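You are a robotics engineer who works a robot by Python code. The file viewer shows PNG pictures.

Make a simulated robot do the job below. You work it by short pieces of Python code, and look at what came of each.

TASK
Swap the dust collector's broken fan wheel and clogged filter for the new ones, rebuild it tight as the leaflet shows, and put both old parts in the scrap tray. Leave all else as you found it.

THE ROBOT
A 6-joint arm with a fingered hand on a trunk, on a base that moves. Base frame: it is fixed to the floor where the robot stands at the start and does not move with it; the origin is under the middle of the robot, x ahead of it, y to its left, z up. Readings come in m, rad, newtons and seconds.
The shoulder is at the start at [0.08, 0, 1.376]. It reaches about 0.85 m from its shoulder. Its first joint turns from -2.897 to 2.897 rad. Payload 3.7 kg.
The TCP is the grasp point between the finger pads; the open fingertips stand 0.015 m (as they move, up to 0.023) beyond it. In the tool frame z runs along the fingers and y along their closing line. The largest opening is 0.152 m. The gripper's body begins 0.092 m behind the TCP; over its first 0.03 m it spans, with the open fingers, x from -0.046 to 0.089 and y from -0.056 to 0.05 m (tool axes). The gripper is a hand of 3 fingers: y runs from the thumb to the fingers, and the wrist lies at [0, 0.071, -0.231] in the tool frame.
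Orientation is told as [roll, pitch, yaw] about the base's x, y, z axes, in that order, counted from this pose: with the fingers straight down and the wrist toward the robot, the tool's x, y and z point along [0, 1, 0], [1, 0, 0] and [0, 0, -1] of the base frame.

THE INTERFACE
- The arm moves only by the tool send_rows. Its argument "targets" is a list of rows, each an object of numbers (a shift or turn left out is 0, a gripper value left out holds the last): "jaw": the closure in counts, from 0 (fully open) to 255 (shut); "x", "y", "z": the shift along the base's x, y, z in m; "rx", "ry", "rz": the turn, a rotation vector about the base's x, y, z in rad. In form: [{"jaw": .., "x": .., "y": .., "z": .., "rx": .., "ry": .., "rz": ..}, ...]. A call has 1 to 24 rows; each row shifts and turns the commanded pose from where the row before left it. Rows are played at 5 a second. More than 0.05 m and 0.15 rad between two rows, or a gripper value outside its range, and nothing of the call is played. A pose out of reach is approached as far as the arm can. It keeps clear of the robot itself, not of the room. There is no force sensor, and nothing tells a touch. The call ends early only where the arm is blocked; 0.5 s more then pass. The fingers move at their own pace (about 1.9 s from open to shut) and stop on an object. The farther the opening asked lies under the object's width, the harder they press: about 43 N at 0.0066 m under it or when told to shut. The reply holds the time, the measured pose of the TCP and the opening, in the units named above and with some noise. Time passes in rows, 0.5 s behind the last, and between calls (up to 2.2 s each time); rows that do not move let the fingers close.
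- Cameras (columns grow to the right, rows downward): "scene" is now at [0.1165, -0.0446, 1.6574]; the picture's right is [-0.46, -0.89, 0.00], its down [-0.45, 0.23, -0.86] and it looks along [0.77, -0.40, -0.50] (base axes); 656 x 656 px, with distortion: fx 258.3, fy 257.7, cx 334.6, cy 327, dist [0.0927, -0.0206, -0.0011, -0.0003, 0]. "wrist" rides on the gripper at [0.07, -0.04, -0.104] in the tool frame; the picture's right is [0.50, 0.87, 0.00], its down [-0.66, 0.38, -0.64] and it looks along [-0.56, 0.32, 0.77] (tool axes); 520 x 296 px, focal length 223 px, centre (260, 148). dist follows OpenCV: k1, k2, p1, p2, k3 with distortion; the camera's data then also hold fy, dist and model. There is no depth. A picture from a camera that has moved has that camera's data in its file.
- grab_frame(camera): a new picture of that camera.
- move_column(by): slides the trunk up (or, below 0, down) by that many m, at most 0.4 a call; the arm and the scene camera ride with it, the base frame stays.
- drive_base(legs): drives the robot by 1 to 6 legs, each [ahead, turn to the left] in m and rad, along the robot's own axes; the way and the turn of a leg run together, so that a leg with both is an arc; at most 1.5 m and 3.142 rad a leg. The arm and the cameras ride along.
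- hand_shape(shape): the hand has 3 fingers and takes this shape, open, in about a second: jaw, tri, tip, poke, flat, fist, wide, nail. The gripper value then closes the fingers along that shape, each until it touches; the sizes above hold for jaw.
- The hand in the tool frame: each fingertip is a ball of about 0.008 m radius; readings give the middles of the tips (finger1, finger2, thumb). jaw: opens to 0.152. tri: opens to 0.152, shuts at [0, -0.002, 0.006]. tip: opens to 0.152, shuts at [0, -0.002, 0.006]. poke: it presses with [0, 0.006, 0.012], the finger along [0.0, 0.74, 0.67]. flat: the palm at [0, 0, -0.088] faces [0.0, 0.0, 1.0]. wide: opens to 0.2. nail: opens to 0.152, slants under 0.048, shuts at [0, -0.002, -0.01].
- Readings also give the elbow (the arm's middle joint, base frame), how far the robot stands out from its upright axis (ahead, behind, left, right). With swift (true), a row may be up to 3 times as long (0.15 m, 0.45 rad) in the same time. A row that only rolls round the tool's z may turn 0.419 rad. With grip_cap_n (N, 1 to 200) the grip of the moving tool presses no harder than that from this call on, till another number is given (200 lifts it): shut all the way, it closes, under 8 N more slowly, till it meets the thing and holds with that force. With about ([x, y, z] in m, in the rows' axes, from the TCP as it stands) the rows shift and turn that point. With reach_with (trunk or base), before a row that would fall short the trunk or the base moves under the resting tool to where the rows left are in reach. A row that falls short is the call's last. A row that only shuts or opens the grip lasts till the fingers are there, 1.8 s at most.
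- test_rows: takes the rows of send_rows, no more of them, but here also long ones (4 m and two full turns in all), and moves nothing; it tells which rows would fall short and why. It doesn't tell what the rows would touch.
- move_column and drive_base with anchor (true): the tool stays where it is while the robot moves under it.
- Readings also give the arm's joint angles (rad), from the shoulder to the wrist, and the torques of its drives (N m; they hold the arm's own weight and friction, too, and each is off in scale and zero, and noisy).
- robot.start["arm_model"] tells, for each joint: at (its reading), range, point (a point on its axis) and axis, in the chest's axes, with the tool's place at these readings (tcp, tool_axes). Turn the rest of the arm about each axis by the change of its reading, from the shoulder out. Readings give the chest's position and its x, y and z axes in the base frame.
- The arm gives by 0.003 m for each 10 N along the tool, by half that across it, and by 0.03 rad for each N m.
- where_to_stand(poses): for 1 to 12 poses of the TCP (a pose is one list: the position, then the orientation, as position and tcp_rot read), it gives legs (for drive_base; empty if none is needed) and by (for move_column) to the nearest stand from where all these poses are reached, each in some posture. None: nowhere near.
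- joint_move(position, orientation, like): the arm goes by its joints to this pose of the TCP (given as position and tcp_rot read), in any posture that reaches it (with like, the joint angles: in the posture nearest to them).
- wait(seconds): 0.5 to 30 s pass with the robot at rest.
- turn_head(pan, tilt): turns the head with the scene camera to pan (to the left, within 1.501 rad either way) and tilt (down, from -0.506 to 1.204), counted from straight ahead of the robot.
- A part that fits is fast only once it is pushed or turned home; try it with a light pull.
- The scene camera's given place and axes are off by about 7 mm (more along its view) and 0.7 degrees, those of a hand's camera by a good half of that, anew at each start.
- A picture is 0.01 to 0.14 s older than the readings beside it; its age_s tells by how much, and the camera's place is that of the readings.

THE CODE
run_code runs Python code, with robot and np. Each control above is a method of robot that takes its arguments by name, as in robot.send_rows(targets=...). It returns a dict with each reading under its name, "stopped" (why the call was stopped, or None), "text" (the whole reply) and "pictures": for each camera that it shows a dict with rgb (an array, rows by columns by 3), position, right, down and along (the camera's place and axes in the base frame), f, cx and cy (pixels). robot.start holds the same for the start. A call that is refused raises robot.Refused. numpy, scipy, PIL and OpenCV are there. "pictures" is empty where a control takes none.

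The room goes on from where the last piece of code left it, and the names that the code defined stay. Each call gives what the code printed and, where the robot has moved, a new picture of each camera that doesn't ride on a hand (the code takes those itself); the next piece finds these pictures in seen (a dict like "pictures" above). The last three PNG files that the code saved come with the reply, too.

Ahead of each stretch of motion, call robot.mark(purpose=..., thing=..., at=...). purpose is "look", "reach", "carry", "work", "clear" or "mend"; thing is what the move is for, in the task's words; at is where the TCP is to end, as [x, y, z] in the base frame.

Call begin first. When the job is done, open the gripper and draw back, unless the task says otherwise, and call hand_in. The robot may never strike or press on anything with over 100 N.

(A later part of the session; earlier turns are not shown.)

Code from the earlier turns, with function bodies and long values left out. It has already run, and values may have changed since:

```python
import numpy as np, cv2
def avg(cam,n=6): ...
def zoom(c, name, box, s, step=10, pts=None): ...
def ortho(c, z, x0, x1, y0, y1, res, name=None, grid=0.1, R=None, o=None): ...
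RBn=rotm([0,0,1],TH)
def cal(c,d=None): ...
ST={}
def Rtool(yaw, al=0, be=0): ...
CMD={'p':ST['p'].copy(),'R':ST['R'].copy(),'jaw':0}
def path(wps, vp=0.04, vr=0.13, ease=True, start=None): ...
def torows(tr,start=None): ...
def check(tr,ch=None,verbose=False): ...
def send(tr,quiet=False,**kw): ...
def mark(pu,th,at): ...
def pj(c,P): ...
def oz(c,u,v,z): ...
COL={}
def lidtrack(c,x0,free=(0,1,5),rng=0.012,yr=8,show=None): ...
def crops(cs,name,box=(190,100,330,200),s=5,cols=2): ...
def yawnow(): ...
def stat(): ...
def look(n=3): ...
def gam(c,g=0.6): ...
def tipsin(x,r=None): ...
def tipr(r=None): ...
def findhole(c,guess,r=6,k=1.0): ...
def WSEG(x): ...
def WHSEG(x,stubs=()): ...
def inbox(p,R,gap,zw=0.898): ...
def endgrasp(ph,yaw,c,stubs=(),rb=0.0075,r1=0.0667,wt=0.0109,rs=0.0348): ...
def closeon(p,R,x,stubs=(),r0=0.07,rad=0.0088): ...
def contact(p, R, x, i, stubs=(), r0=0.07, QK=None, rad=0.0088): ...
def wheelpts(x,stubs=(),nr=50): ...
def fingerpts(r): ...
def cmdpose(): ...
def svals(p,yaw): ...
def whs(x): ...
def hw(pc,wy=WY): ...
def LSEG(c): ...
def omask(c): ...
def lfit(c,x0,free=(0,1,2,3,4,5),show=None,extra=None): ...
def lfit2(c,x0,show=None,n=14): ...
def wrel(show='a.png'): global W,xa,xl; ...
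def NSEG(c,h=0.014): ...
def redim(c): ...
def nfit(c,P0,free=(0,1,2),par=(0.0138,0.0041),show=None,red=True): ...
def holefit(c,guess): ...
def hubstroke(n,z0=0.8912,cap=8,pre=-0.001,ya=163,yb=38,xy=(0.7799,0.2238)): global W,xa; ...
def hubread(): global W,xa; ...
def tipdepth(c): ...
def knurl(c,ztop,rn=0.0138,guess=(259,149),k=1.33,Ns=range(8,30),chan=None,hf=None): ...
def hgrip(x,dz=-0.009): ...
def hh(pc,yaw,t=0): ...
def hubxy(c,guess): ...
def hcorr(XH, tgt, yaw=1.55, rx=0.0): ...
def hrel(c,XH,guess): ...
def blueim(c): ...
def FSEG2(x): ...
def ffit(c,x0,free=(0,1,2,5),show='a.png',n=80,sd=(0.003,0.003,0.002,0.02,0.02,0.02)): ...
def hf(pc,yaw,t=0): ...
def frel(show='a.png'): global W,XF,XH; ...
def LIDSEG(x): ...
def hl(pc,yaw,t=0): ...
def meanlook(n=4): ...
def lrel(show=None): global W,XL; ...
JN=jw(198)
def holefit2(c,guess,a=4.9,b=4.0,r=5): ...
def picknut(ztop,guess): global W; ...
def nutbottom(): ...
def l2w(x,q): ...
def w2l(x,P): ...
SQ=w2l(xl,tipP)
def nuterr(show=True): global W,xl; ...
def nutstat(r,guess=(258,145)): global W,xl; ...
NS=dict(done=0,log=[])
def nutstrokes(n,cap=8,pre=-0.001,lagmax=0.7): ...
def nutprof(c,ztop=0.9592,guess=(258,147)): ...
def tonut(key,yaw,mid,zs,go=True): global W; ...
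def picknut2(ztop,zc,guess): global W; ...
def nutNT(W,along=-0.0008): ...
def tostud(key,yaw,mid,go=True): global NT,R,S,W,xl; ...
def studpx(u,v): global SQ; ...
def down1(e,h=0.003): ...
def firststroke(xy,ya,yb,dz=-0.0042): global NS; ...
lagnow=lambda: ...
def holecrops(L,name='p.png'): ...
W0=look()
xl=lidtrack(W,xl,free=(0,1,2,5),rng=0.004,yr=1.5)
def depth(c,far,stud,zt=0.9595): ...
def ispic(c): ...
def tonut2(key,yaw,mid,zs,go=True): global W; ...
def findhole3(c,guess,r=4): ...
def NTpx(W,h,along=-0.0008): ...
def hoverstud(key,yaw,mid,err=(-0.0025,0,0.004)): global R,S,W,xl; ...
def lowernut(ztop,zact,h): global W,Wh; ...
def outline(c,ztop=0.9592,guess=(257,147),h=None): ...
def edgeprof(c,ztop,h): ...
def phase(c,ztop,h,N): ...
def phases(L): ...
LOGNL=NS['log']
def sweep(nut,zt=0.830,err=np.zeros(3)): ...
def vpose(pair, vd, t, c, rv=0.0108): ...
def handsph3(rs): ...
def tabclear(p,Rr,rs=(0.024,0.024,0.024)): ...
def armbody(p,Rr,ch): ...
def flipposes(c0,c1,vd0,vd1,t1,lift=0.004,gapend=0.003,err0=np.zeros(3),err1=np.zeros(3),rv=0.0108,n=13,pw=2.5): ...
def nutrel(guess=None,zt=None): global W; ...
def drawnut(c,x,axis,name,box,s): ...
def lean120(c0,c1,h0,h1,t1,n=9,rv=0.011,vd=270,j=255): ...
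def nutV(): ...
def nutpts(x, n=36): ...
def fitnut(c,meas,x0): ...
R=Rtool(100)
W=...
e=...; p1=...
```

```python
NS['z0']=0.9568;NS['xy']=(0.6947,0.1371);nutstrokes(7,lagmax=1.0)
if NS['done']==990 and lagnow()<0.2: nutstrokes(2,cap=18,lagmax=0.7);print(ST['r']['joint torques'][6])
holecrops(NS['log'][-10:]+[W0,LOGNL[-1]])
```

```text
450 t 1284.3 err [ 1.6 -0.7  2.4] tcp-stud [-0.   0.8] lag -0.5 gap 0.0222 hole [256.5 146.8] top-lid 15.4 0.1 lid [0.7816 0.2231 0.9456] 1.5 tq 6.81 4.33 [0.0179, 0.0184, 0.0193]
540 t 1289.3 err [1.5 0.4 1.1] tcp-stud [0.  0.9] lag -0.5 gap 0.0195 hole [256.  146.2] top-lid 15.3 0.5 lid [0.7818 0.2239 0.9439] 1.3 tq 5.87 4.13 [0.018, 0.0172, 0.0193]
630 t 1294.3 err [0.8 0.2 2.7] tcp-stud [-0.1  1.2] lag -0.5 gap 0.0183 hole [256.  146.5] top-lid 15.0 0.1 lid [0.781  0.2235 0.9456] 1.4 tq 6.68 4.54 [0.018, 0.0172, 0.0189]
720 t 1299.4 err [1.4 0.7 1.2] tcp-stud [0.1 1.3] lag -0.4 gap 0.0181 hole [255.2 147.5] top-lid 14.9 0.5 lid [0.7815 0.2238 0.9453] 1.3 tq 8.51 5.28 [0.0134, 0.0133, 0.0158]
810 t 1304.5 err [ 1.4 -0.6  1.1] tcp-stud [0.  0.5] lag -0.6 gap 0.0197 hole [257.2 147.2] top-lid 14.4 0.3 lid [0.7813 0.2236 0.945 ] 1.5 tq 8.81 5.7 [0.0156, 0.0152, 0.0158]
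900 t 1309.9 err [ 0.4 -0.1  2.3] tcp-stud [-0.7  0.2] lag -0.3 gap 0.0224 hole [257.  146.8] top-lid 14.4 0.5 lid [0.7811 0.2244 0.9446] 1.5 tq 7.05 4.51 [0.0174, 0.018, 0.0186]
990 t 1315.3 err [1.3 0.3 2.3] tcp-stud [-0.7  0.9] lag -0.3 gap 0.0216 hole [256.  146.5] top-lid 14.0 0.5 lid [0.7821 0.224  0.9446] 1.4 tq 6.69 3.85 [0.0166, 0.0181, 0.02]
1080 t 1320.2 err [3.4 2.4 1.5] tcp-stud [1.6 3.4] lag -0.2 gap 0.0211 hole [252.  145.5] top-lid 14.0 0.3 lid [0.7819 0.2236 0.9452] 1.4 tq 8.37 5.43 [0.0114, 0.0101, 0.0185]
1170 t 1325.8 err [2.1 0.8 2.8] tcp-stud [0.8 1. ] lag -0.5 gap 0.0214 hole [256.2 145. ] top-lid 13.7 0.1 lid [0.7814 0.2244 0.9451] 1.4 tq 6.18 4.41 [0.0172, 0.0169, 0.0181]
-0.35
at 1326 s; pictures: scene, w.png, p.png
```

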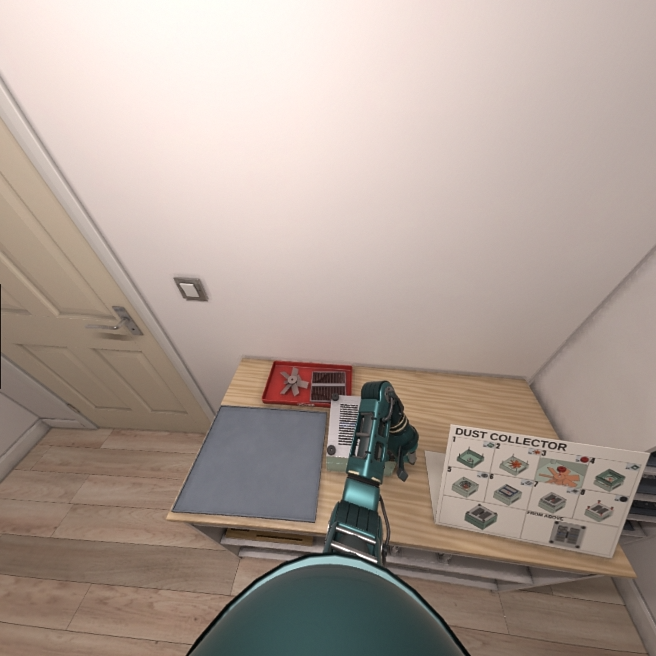

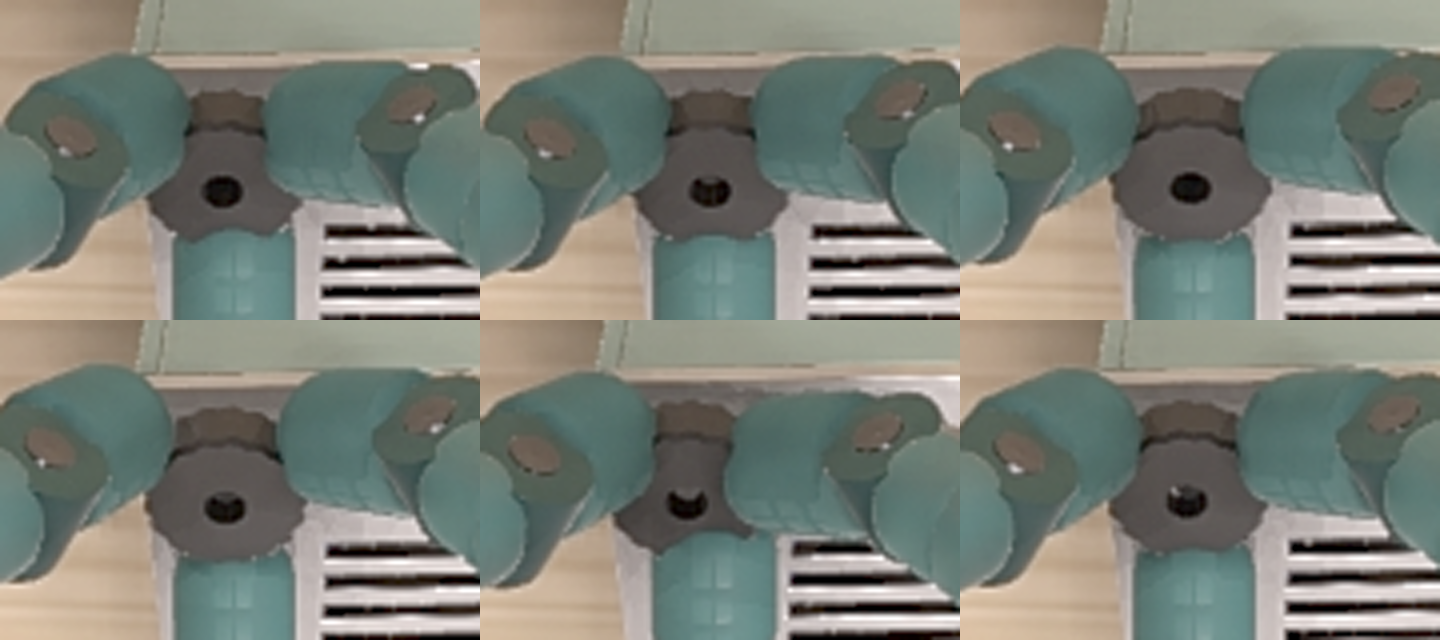

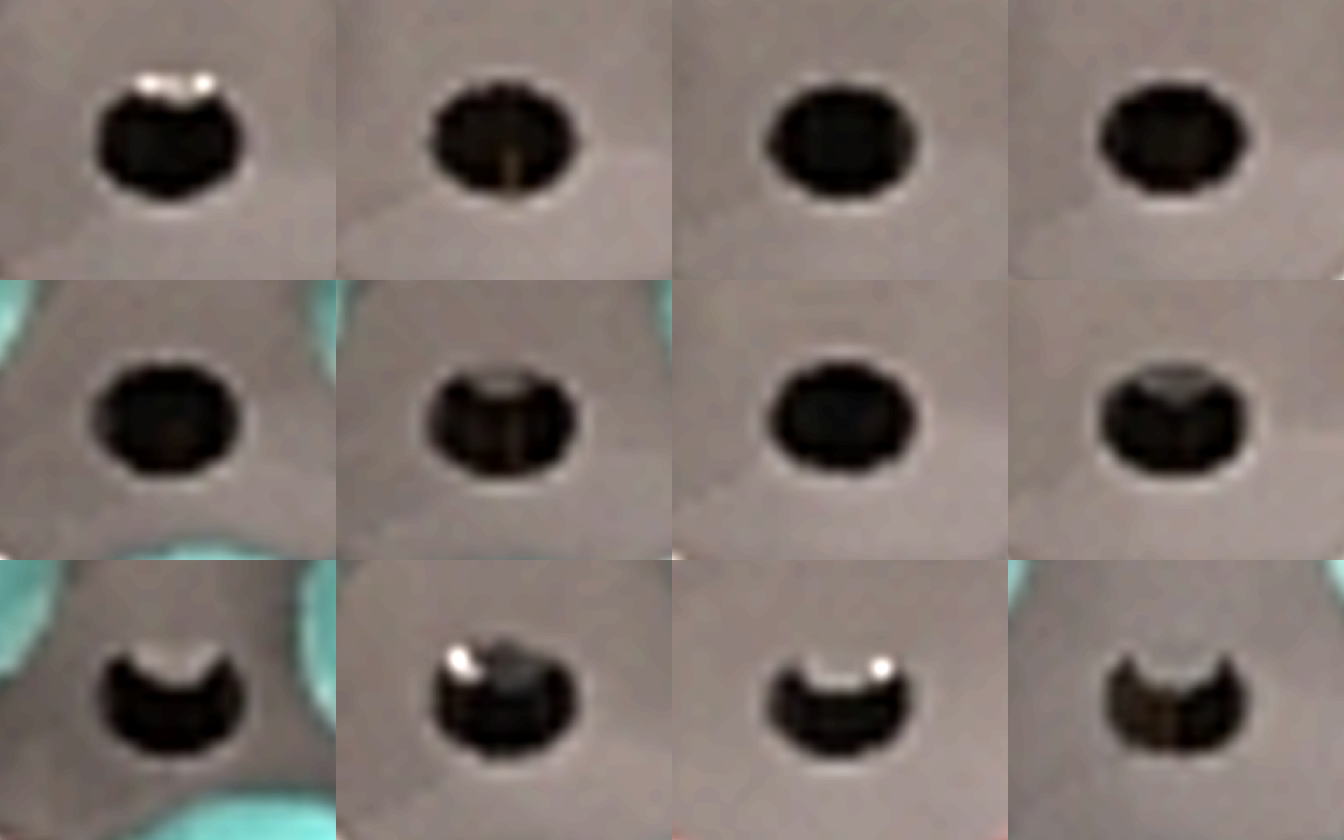

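```python
NS['z0']=0.9562;NS['xy']=(0.6942,0.1371)
for k in range(3):
    nutstrokes(1,cap=21,lagmax=2);j7=ST['r']['joint torques'][6];print(j7)
    if lagnow()>0.3: break
holecrops(NS['log'][-6:]+[W0,LOGNL[-1]])
```

```text
1260 t 1331.1 err [3.  3.4 2.9] tcp-stud [1.  3.9] lag 0.2 gap 0.0195 hole [252. 146.] top-lid 13.7 0.4 lid [0.7813 0.2243 0.9455] 1.5 tq 6.93 4.61 [0.0104, 0.0113, 0.0176]
0.12
1350 t 1335.6 err [-4.6  2.5  0.2] tcp-stud [-13.9  15.1] lag -0.1 gap 0.0135 hole [252.5 145. ] top-lid -10.2 14.9 lid [0.782  0.2183 0.9448] 5.8 tq 13.51 7.92 [0.0039, 0.0085, 0.0096]
CHECK
0.62
1440 t 1340.7 err [-5.3  4.1  5.1] tcp-stud [-14.    7.4] lag 0.0 gap 0.0 hole [263.8 149.8] top-lid 1.3 16.0 lid [0.7785 0.2299 0.9445] 7.5 tq 11.73 5.51 [0.0077, 0.0038, 0.0051]
CHECK
1.2
at 1341 s; pictures: scene, w.png, p.png
```

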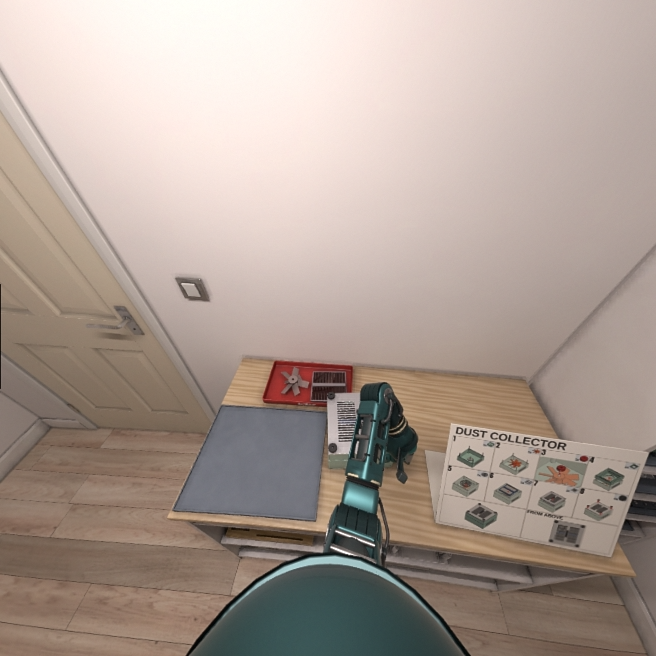

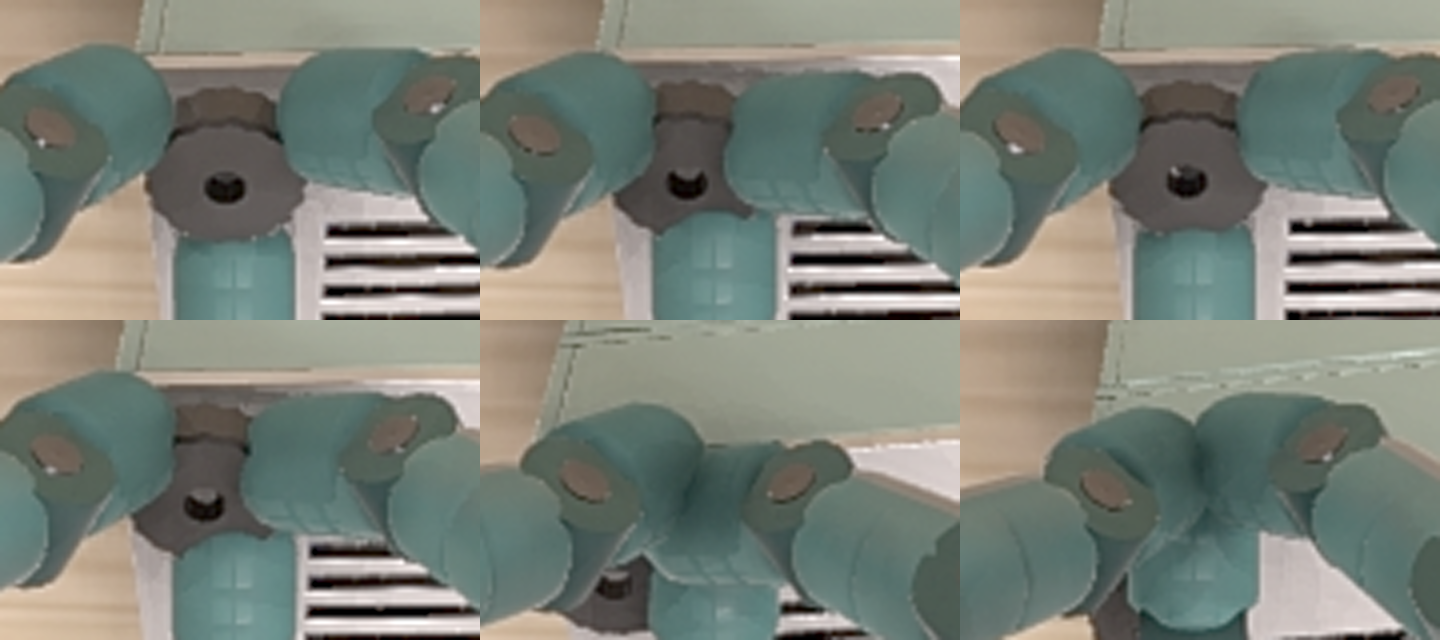

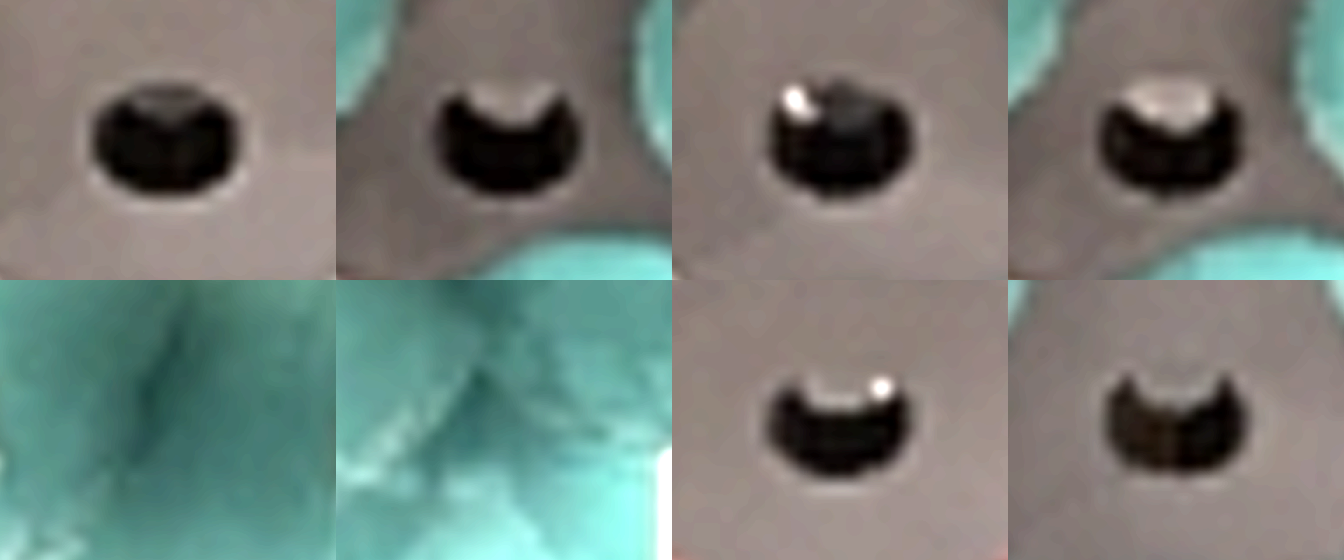

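```python
W=look(3);stat();xl=lidtrack(W,xl,free=(0,1,2,5),rng=0.006,yr=3,show='a.png')
print(np.round(tipsin(xl),4), 'nut', np.round(l2w(xl,np.array([-0.0875,-0.0853,0.012])),4))
print(CMD['p'],CMD['jaw'],yawnow())
S=avg('scene',3);zoom(S,'b.png',(200,200,480,480),3,20)
print(JN)
```

```text
t 1340.7 p [0.6889 0.1412 0.9624] err mm [-5.3  4.1  5.1] fk-cam [-2.7  0.6 -1.3] deg [-0.3  0.1  0. ] gap 0.0 tq [0.16, 11.73, -1.88, 5.51, -1.44, 2.48, 1.2]
lid [0.7785 0.2299 0.9446] deg [ 0.23 -0.14  7.52] corr -0.69
[[-0.1035 -0.0691  0.0117]
 [-0.0966 -0.0769  0.0135]
 [-0.1035 -0.0802  0.0132]] nut [0.7029 0.1338 0.956 ]
[0.6942  0.1371  0.95725] 255 59.99999999999999
211.68000000000004
at 1341 s; pictures: a.png, b.png
```

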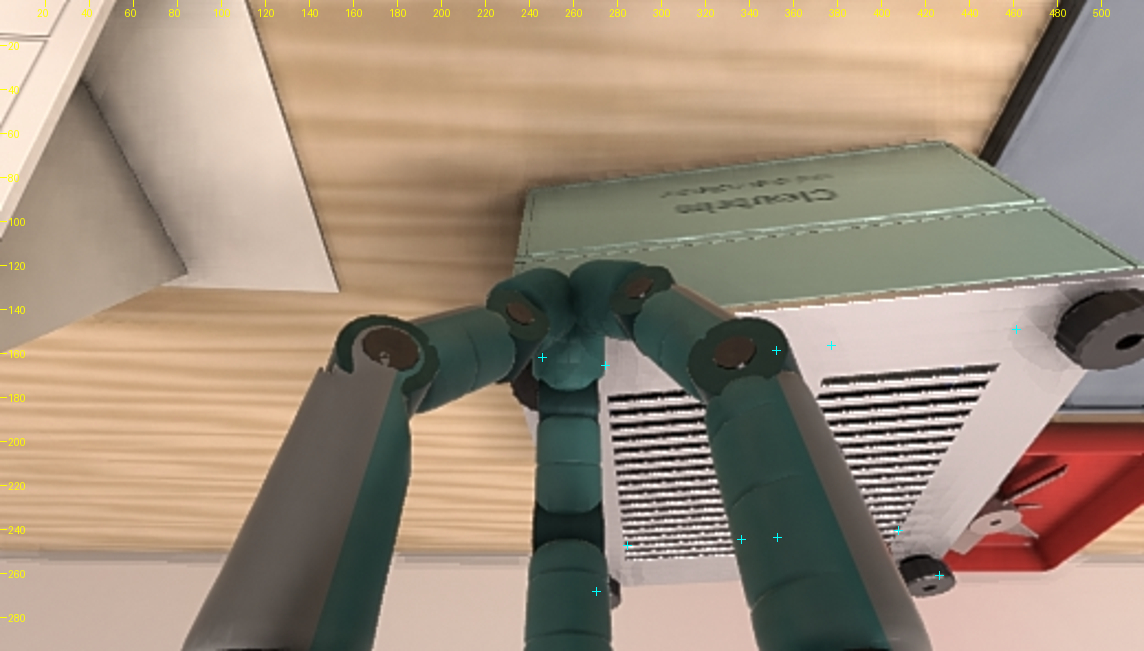

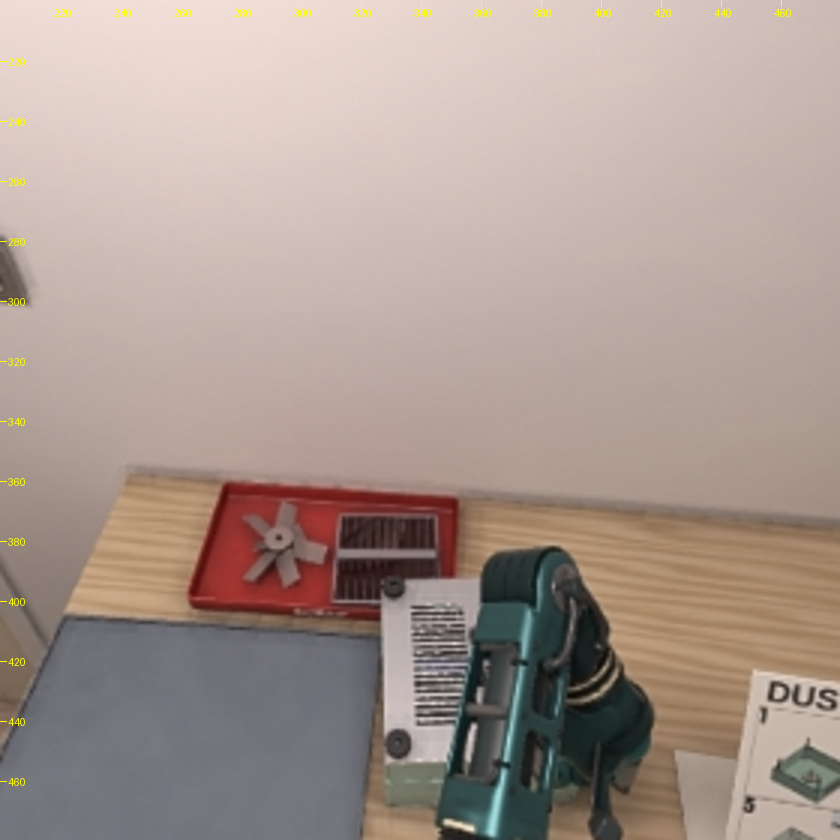

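```python
COL['c']=xl[:2].copy();COL['yaw']=xl[5];CC=xl[:2].copy();CY=xl[5]
s=l2w(xl,SQ);print(s)
pa=np.r_[s[:2]+[-0.001,0],0.984]
tr=path([((0.687,0.1425,0.968),Rtool(60),255),((0.690,0.140,0.982),Rtool(66),245),(pa,Rtool(110),JN),(pa+[0,0,-0.002],Rtool(150),JN)],vp=0.012,vr=0.14)
bad=check(tr);print(robot.test_rows(targets=torows(tr))['text'][:300])
if not bad:
    mark('mend','near-right nut',pa)
    r=send(tr);W=look(4);xl=lidtrack(W,xl,free=(0,1,2,5),rng=0.008,yr=5,show='a.png');print(np.round(l2w(xl,SQ),4),lagnow())
    zoom(W,'b.png',(200,110,320,200),8,10,pts=pj(W,[l2w(xl,SQ)]))
```

```text
[0.70291242 0.13380638 0.95435916]
rows 14 bad [1] d 0.418..0.489 maxdq 0.15 {'armleaf': (0.179, 0), 'handleaf': (0.027, 13), 'wall': (0.33, 0), 'table': (0.112, 0), 'col': (0.001, 0), 'armcol': (0.169, 0), 'tN': (0.216, 6), 'tF': (0.37, 6), 'tR': (0.215, 7), 'tL': (0.457, 9), 'mat': (0.211, 0)}
every row is in reach
fingertips at the last pose, as now bent (base frame): [[0.705, -0.055, 0.977], [0.713, -0.049, 0.979], [0.716, -0.056, 0.979]]
at 1341 s; pictures: scene
```

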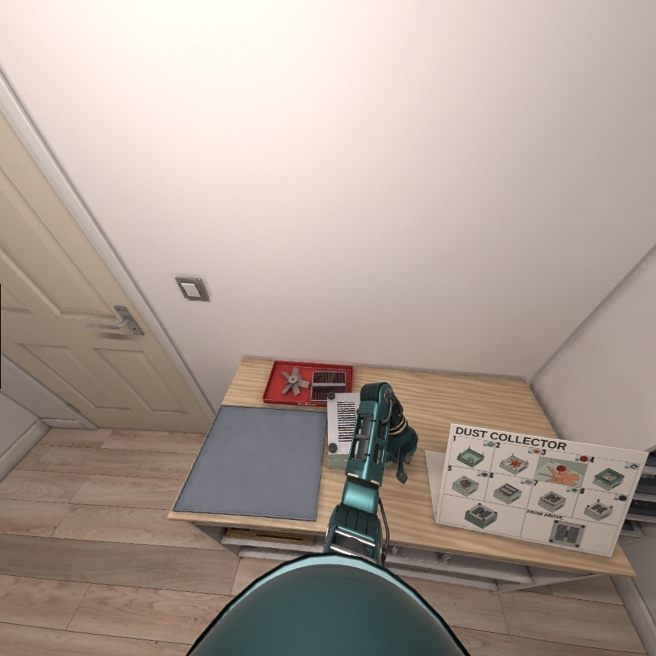

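```python
check(tr,verbose=True); print(ST['r']['joint angles'] if 'joint angles' in ST['r'] else ST['r'].keys())
```

```text
0 [0.69  0.14  0.961] [ 0.23  0.31  1.52 -0.72 -1.98 -1.48] 0.4886 {'armleaf': 0.179, 'handleaf': 0.085, 'wall': 0.33, 'table': 0.112, 'col': 0.001, 'armcol': 0.169, 'tN': 0.225, 'tF': 0.378, 'tR': 0.224, 'tL': 0.477, 'mat': 0.211}
1 [0.687 0.142 0.972] [ 0.23  0.3   1.57 -0.74 -2.   -1.53] 0.479 {'armleaf': 0.187, 'handleaf': 0.087, 'wall': 0.334, 'table': 0.123, 'col': 0.012, 'armcol': 0.175, 'tN': 0.23, 'tF': 0.383, 'tR': 0.23, 'tL': 0.481, 'mat': 0.216}
2 [0.69  0.14  0.982] [ 0.23  0.3   1.62 -0.75 -1.97 -1.63] 0.4709 {'armleaf': 0.192, 'handleaf': 0.08, 'wall': 0.337, 'table': 0.133, 'col': 0.022, 'armcol': 0.181, 'tN': 0.231, 'tF': 0.381, 'tR': 0.23, 'tL': 0.485, 'mat': 0.223}
3 [0.693 0.138 0.983] [ 0.23  0.28  1.65 -0.74 -1.9  -1.74] 0.4648 {'armleaf': 0.194, 'handleaf': 0.074, 'wall': 0.343, 'table': 0.133, 'col': 0.022, 'armcol': 0.182, 'tN': 0.226, 'tF': 0.377, 'tR': 0.226, 'tL': 0.481, 'mat': 0.225}
4 [0.696 0.137 0.983] [ 0.23  0.26  1.68 -0.72 -1.82 -1.85] 0.459 {'armleaf': 0.195, 'handleaf': 0.068, 'wall': 0.345, 'table': 0.134, 'col': 0.023, 'armcol': 0.184, 'tN': 0.222, 'tF': 0.373, 'tR': 0.221, 'tL': 0.475, 'mat': 0.228}
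5 [0.698 0.135 0.984] [ 0.23  0.24  1.71 -0.69 -1.74 -1.96] 0.4532 {'armleaf': 0.196, 'handleaf': 0.065, 'wall': 0.343, 'table': 0.134, 'col': 0.023, 'armcol': 0.185, 'tN': 0.218, 'tF': 0.371, 'tR': 0.218, 'tL': 0.47, 'mat': 0.231}
6 [0.701 0.134 0.984] [ 0.24  0.22  1.74 -0.65 -1.66 -2.07] 0.4473 {'armleaf': 0.195, 'handleaf': 0.064, 'wall': 0.344, 'table': 0.134, 'col': 0.023, 'armcol': 0.187, 'tN': 0.216, 'tF': 0.37, 'tR': 0.216, 'tL': 0.465, 'mat': 0.228}
7 [0.702 0.134 0.984] [ 0.25  0.2   1.77 -0.6  -1.59 -2.19] 0.441 {'armleaf': 0.195, 'handleaf': 0.064, 'wall': 0.346, 'table': 0.134, 'col': 0.023, 'armcol': 0.19, 'tN': 0.216, 'tF': 0.371, 'tR': 0.215, 'tL': 0.461, 'mat': 0.224}
8 [0.702 0.134 0.984] [ 0.27  0.17  1.8  -0.54 -1.52 -2.32] 0.4345 {'armleaf': 0.194, 'handleaf': 0.066, 'wall': 0.346, 'table': 0.134, 'col': 0.023, 'armcol': 0.192, 'tN': 0.217, 'tF': 0.374, 'tR': 0.217, 'tL': 0.459, 'mat': 0.221}
9 [0.702 0.134 0.984] [ 0.29  0.15  1.83 -0.46 -1.45 -2.45] 0.4288 {'armleaf': 0.192, 'handleaf': 0.056, 'wall': 0.346, 'table': 0.134, 'col': 0.023, 'armcol': 0.195, 'tN': 0.219, 'tF': 0.378, 'tR': 0.219, 'tL': 0.457, 'mat': 0.219}
10 [0.702 0.134 0.983] [ 0.31  0.14  1.85 -0.38 -1.4  -2.58] 0.4241 {'armleaf': 0.189, 'handleaf': 0.046, 'wall': 0.346, 'table': 0.134, 'col': 0.023, 'armcol': 0.198, 'tN': 0.222, 'tF': 0.382, 'tR': 0.222, 'tL': 0.457, 'mat': 0.217}
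11 [0.702 0.134 0.983] [ 0.34  0.12  1.86 -0.28 -1.35 -2.73] 0.4205 {'armleaf': 0.186, 'handleaf': 0.037, 'wall': 0.344, 'table': 0.133, 'col': 0.022, 'armcol': 0.2, 'tN': 0.226, 'tF': 0.387, 'tR': 0.225, 'tL': 0.458, 'mat': 0.215}
12 [0.702 0.134 0.982] [ 0.36  0.11  1.88 -0.18 -1.31 -2.88] 0.4182 {'armleaf': 0.182, 'handleaf': 0.03, 'wall': 0.34, 'table': 0.133, 'col': 0.022, 'armcol': 0.202, 'tN': 0.229, 'tF': 0.382, 'tR': 0.229, 'tL': 0.46, 'mat': 0.214}
13 [0.702 0.134 0.982] [ 0.38  0.11  1.88 -0.13 -1.3  -2.96] 0.4175 {'armleaf': 0.18, 'handleaf': 0.027, 'wall': 0.338, 'table': 0.133, 'col': 0.022, 'armcol': 0.203, 'tN': 0.231, 'tF': 0.38, 'tR': 0.231, 'tL': 0.461, 'mat': 0.214}
rows 14 bad [1] d 0.418..0.489 maxdq 0.15 {'armleaf': (0.179, 0), 'handleaf': (0.027, 13), 'wall': (0.33, 0), 'table': (0.112, 0), 'col': (0.001, 0), 'armcol': (0.169, 0), 'tN': (0.216, 6), 'tF': (0.37, 6), 'tR': (0.215, 7), 'tL': (0.457, 9), 'mat': (0.211, 0)}
[0.229, 0.304, 0.0, 1.525, -0.728, -1.988, -1.482]
at 1341 s; pictures: none, as the robot has not moved
```

```python
tr=path([((0.688,0.142,0.968),Rtool(64),255),((0.691,0.140,0.982),Rtool(72),245),(pa,Rtool(110),JN),(pa+[0,0,-0.002],Rtool(150),JN)],vp=0.012,vr=0.14)
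bad=check(tr)
if not bad:
    mark('mend','near-right nut',pa)
    r=send(tr);W=look(4);xl=lidtrack(W,xl,free=(0,1,2,5),rng=0.008,yr=5,show='a.png');print(np.round(l2w(xl,SQ),4),lagnow())
    zoom(W,'b.png',(200,110,320,200),8,10,pts=pj(W,[l2w(xl,SQ)]))
```

```text
rows 14 bad [] d 0.418..0.488 maxdq 0.14 {'armleaf': (0.18, 0), 'handleaf': (0.027, 13), 'wall': (0.331, 0), 'table': (0.112, 0), 'col': (0.001, 0), 'armcol': (0.169, 0), 'tN': (0.216, 6), 'tF': (0.371, 5), 'tR': (0.215, 6), 'tL': (0.457, 9), 'mat': (0.212, 0)}
t 1343.8 p [0.7002 0.1337 0.9852] err mm [-1.7 -0.1  3.2] fk-cam [-1.1 -0.   1.3] deg [-0.4 -0.   0. ] gap 0.0332 tq [-0.88, 7.87, -1.56, 6.49, -0.18, 0.8, 0.01]
lid [0.7849 0.2323 0.9453] deg [ 0.23 -0.14  7.38] corr -0.65
[0.7091 0.1364 0.9551] 0.019605977410569037
at 1344 s; pictures: scene, a.png, b.png
```

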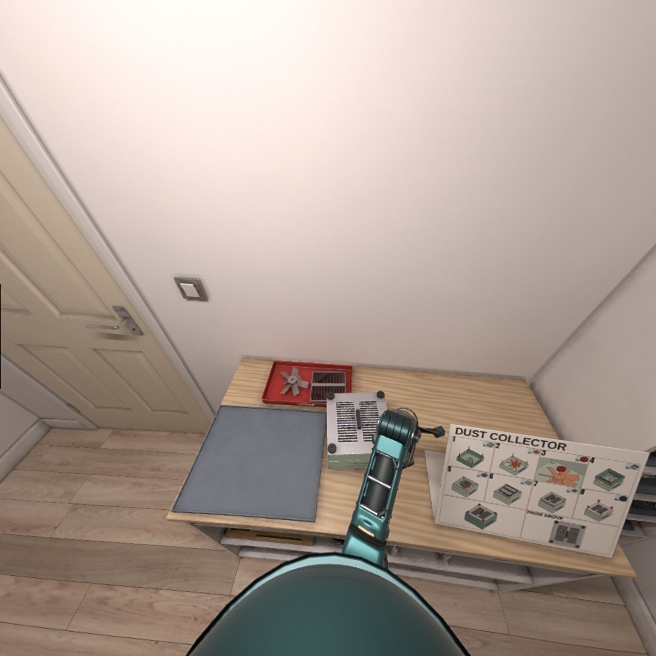

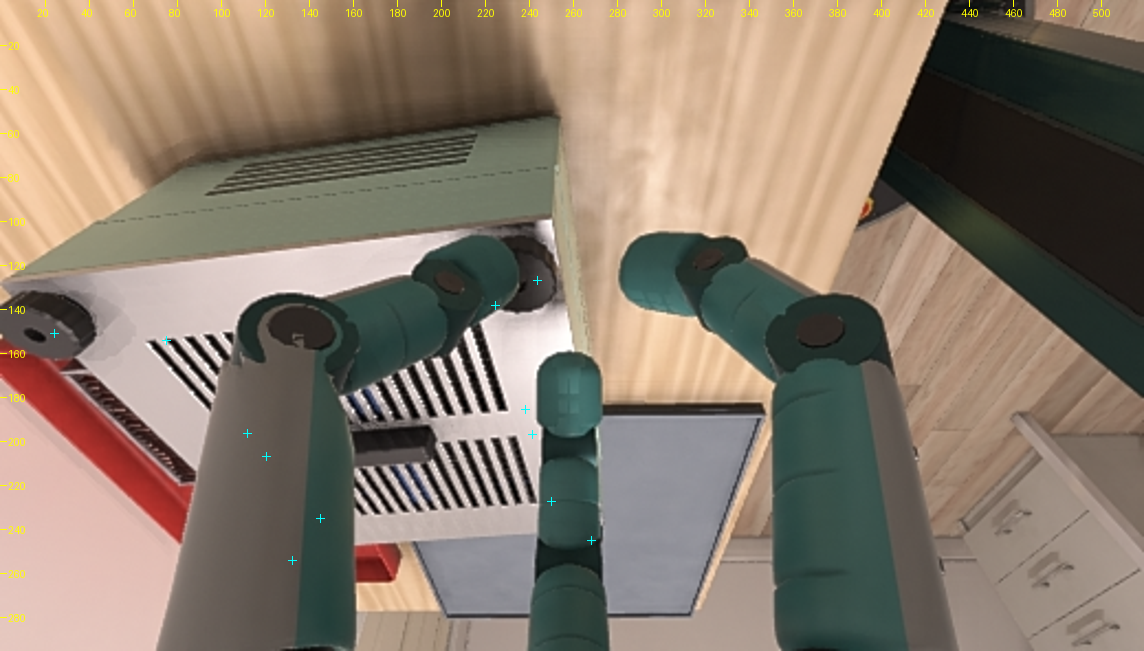

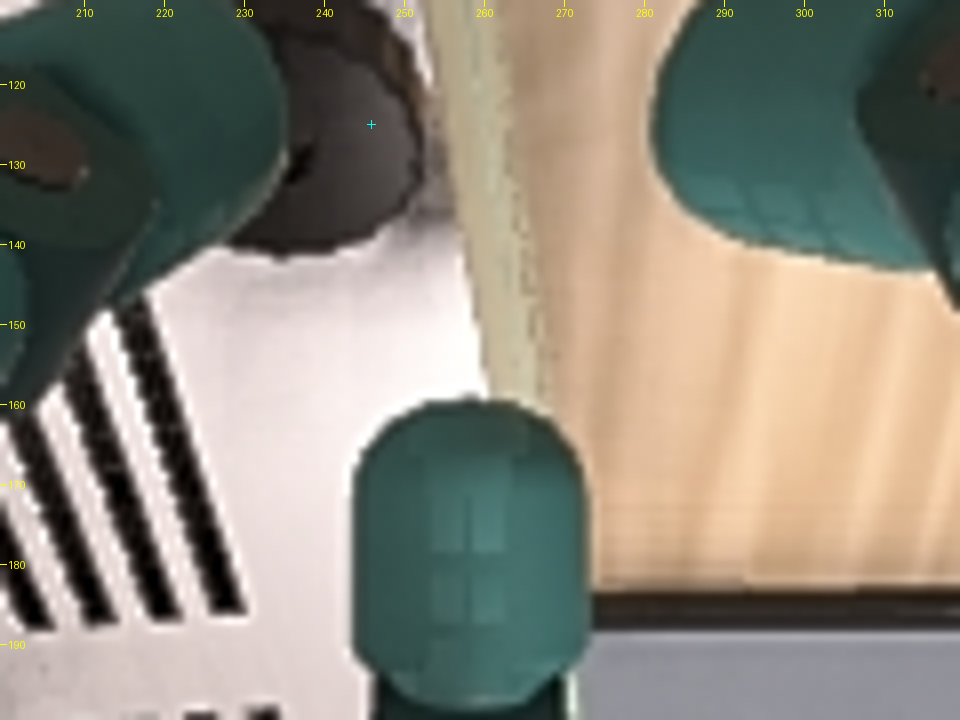

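```python
for uv in [(233.5,130),(15.5,151.5)]: print(np.round(oz(W,uv[0],uv[1],0.959),4))
x0=xl.copy();x0[0]+=0.007
xl=lidtrack(W,x0,free=(0,1,2,5),rng=0.004,yr=3,show='a.png');print(np.round(l2w(xl,SQ),4), np.round(l2w(xl,np.array([0.0862,-0.087,0.0135])),4))
ortho(cal(W),0.945,0.65,0.93,0.09,0.37,0.0004,'b.png',grid=0.02,R=RBn,o=np.zeros(3));
```

```text
[0.718  0.1381 0.959 ]
[0.8893 0.1587 0.959 ]
lid [0.793  0.2333 0.9453] deg [ 0.23 -0.14  7.33] corr -0.71
[0.7171 0.1375 0.9551] [0.8895 0.158  0.9587]
at 1344 s; pictures: a.png, b.png
```

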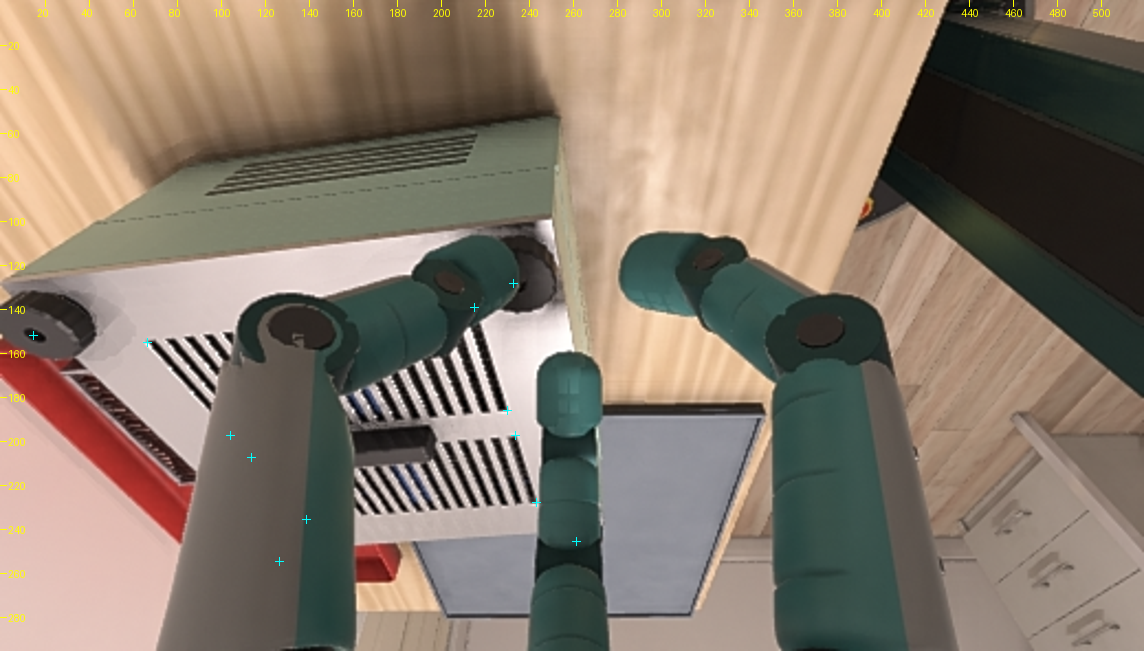

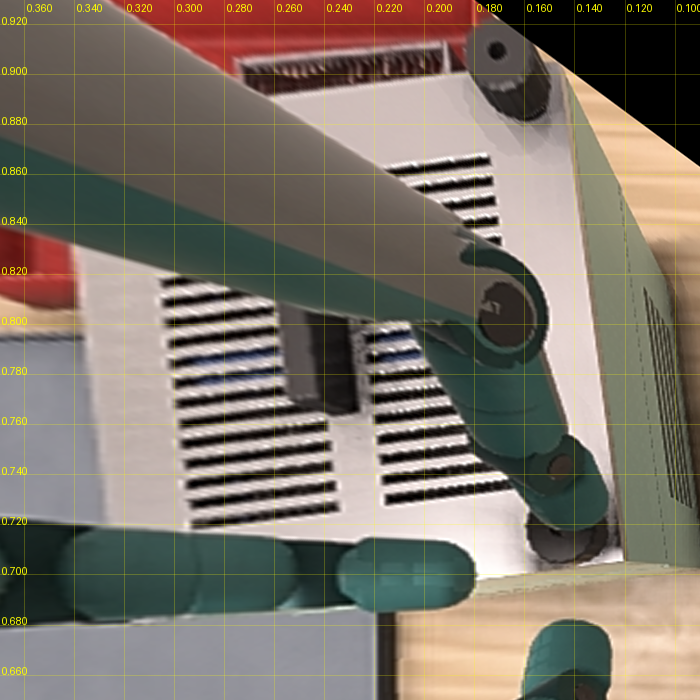

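```python
COL['c']=xl[:2].copy();COL['yaw']=xl[5];CC=xl[:2].copy();CY=xl[5]
s=np.array([0.7175,0.1378]);pc=np.r_[s+[0.0012,0],0.9572]
tr=path([(np.r_[pc[:2],0.975],Rtool(148),JN),(pc,Rtool(146),JN)],vp=0.012)
bad=check(tr)
if not bad:
    mark('reach','near-right nut',pc)
    r=send(tr);W=look(4);xl=lidtrack(W,xl,free=(0,1,2,5),rng=0.002,yr=1.5);print(np.round(l2w(xl,SQ),4),'tcp-stud',np.round((ST['pm']-l2w(xl,SQ))*1e3,1),lagnow(),np.round(tipsin(xl),4))
    h=findhole(W,(257,147),8);print(h,np.round(oz(W,h[0],h[1],0.959),4))
    zoom(gam(W),'b.png',(200,100,320,200),8,10,pts=pj(W,[l2w(xl,SQ)]))
```

```text
rows 5 bad [] d 0.420..0.443 maxdq 0.04 {'armleaf': (0.167, 4), 'handleaf': (0.026, 1), 'wall': (0.322, 2), 'table': (0.108, 4), 'col': (-0.003, 4), 'armcol': (0.185, 4), 'tN': (0.202, 4), 'tF': (0.358, 4), 'tR': (0.201, 4), 'tL': (0.441, 4), 'mat': (0.195, 4)}
t 1345.3 p [0.7185 0.14   0.9622] err mm [-0.2  2.2  5. ] fk-cam [-0.8  0.5  1.2] deg [-0.2 -0.4 -0. ] gap 0.0336 tq [-1.15, 6.77, -1.67, 5.62, -0.21, 0.53, 0.06]
lid [0.7941 0.2335 0.946 ] deg [ 0.23 -0.14  7.31] corr -0.73
[0.7182 0.1377 0.9558] tcp-stud [0.4 2.3 6.5] -0.029735405070312866 [[-0.1104 -0.0905  0.0114]
 [-0.0821 -0.0578  0.0104]
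 [-0.068  -0.0992  0.0115]]
(np.float64(258.25), np.float64(142.0)) [0.7181 0.1373 0.959 ]
at 1345 s; pictures: scene, b.png
```

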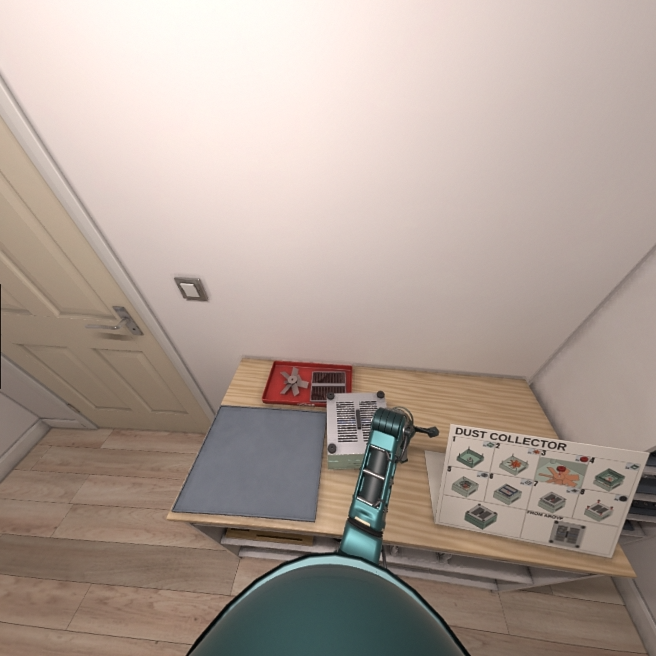

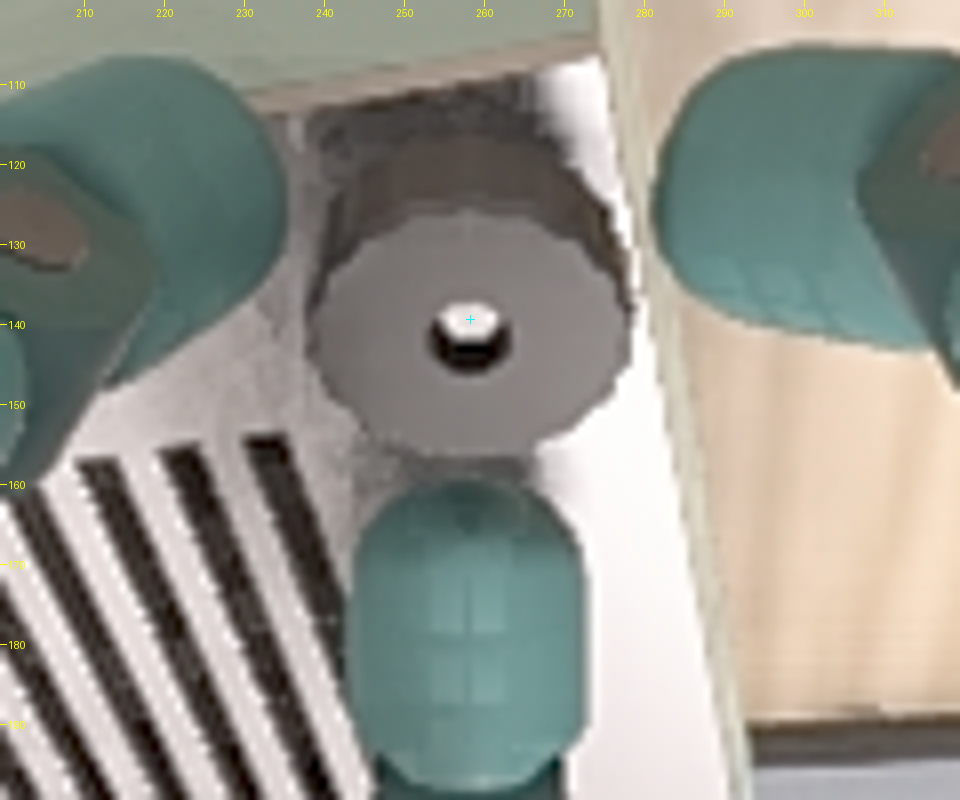

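```python
pc=CMD['p']+[-0.0004,-0.0028,-0.0022]
tr=[(pc.copy(),Rtool(146),JN),(pc.copy(),Rtool(146),255)]
if not check(tr):
    mark('work','near-right nut',pc)
    r=send(tr,grip_cap_n=16);W0=look(4);xl=lidtrack(W0,xl,free=(0,1,2,5),rng=0.002,yr=1.5);print('tcp-stud',np.round((ST['pm']-l2w(xl,SQ))*1e3,1),lagnow(),np.round(tipsin(xl),4),tipr())
    zoom(gam(W0),'b.png',(200,100,320,200),8,10,pts=pj(W0,[l2w(xl,SQ)]))
```

```text
rows 2 bad [] d 0.445..0.445 maxdq 0.00 {'armleaf': (0.164, 0), 'handleaf': (0.023, 0), 'wall': (0.323, 0), 'table': (0.106, 0), 'col': (-0.005, 0), 'armcol': (0.183, 0), 'tN': (0.202, 0), 'tF': (0.359, 0), 'tR': (0.201, 0), 'tL': (0.443, 0), 'mat': (0.196, 0)}
t 1346.2 p [0.7188 0.1372 0.962 ] err mm [0.5 2.2 7. ] fk-cam [-3.6 -0.2  0.6] deg [-0.2 -0.4  0.1] gap 0.0195 tq [-0.98, 4.73, -1.57, 4.0, -0.36, 0.11, -0.03]
lid [0.7938 0.2336 0.945 ] deg [ 0.23 -0.14  7.24] corr -0.72
tcp-stud [ 1.1 -0.7  7.2] 0.05518278162197473 [[-0.1054 -0.0926  0.0106]
 [-0.0828 -0.066   0.0114]
 [-0.0725 -0.0994  0.0116]] [[0.02, 0.0069], [0.0205, 0.006], [0.0192, 0.0061]]
at 1346 s; pictures: scene, b.png
```

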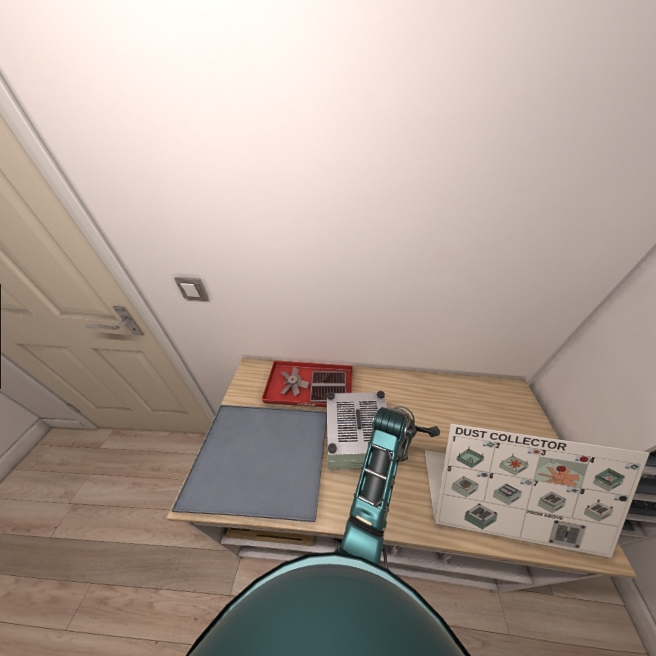

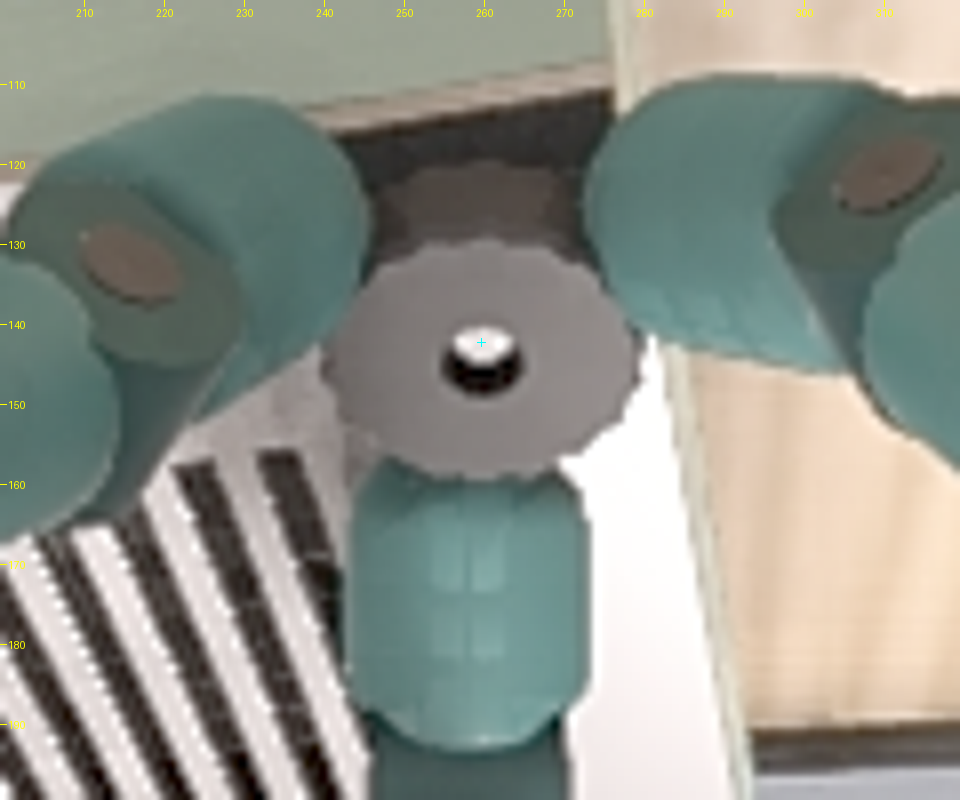

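```python
p0=CMD['p'].copy()
tr=[(p0,Rtool(y),255) for y in (143,137,130,124,122)]
if not check(tr):
    r=send(tr,grip_cap_n=16);W1=look(4);xl=lidtrack(W1,xl,free=(0,1,2,5),rng=0.002,yr=1.5);print('tcp-stud',np.round((ST['pm']-l2w(xl,SQ))*1e3,1),'lag',lagnow(),np.round(tipsin(xl),4),tipr())
    crops([W0,W1],'b.png',box=(215,105,305,185),s=8)
```

```text
rows 5 bad [] d 0.447..0.458 maxdq 0.14 {'armleaf': (0.166, 0), 'handleaf': (0.023, 0), 'wall': (0.33, 0), 'table': (0.106, 0), 'col': (-0.005, 0), 'armcol': (0.177, 4), 'tN': (0.202, 4), 'tF': (0.361, 4), 'tR': (0.202, 3), 'tL': (0.452, 2), 'mat': (0.209, 0)}
t 1347.5 p [0.7223 0.1364 0.9611] err mm [4.  1.4 6.1] fk-cam [-1.1  1.   0.2] deg [ 0.2 -0.5  0.3] gap 0.0118 tq [-0.08, 3.77, -1.57, 3.33, -0.89, -0.76, -0.43]
lid [0.7942 0.2327 0.9453] deg [ 0.23 -0.14  7.29] corr -0.84
tcp-stud [ 4.  -0.5  6. ] lag 0.31353149447179934 [[-0.1022 -0.0856  0.01  ]
 [-0.0767 -0.0767  0.0102]
 [-0.0783 -0.0968  0.0111]] [[0.0187, 0.0062], [0.0118, 0.0062], [0.0117, 0.0053]]
at 1348 s; pictures: scene, b.png
```

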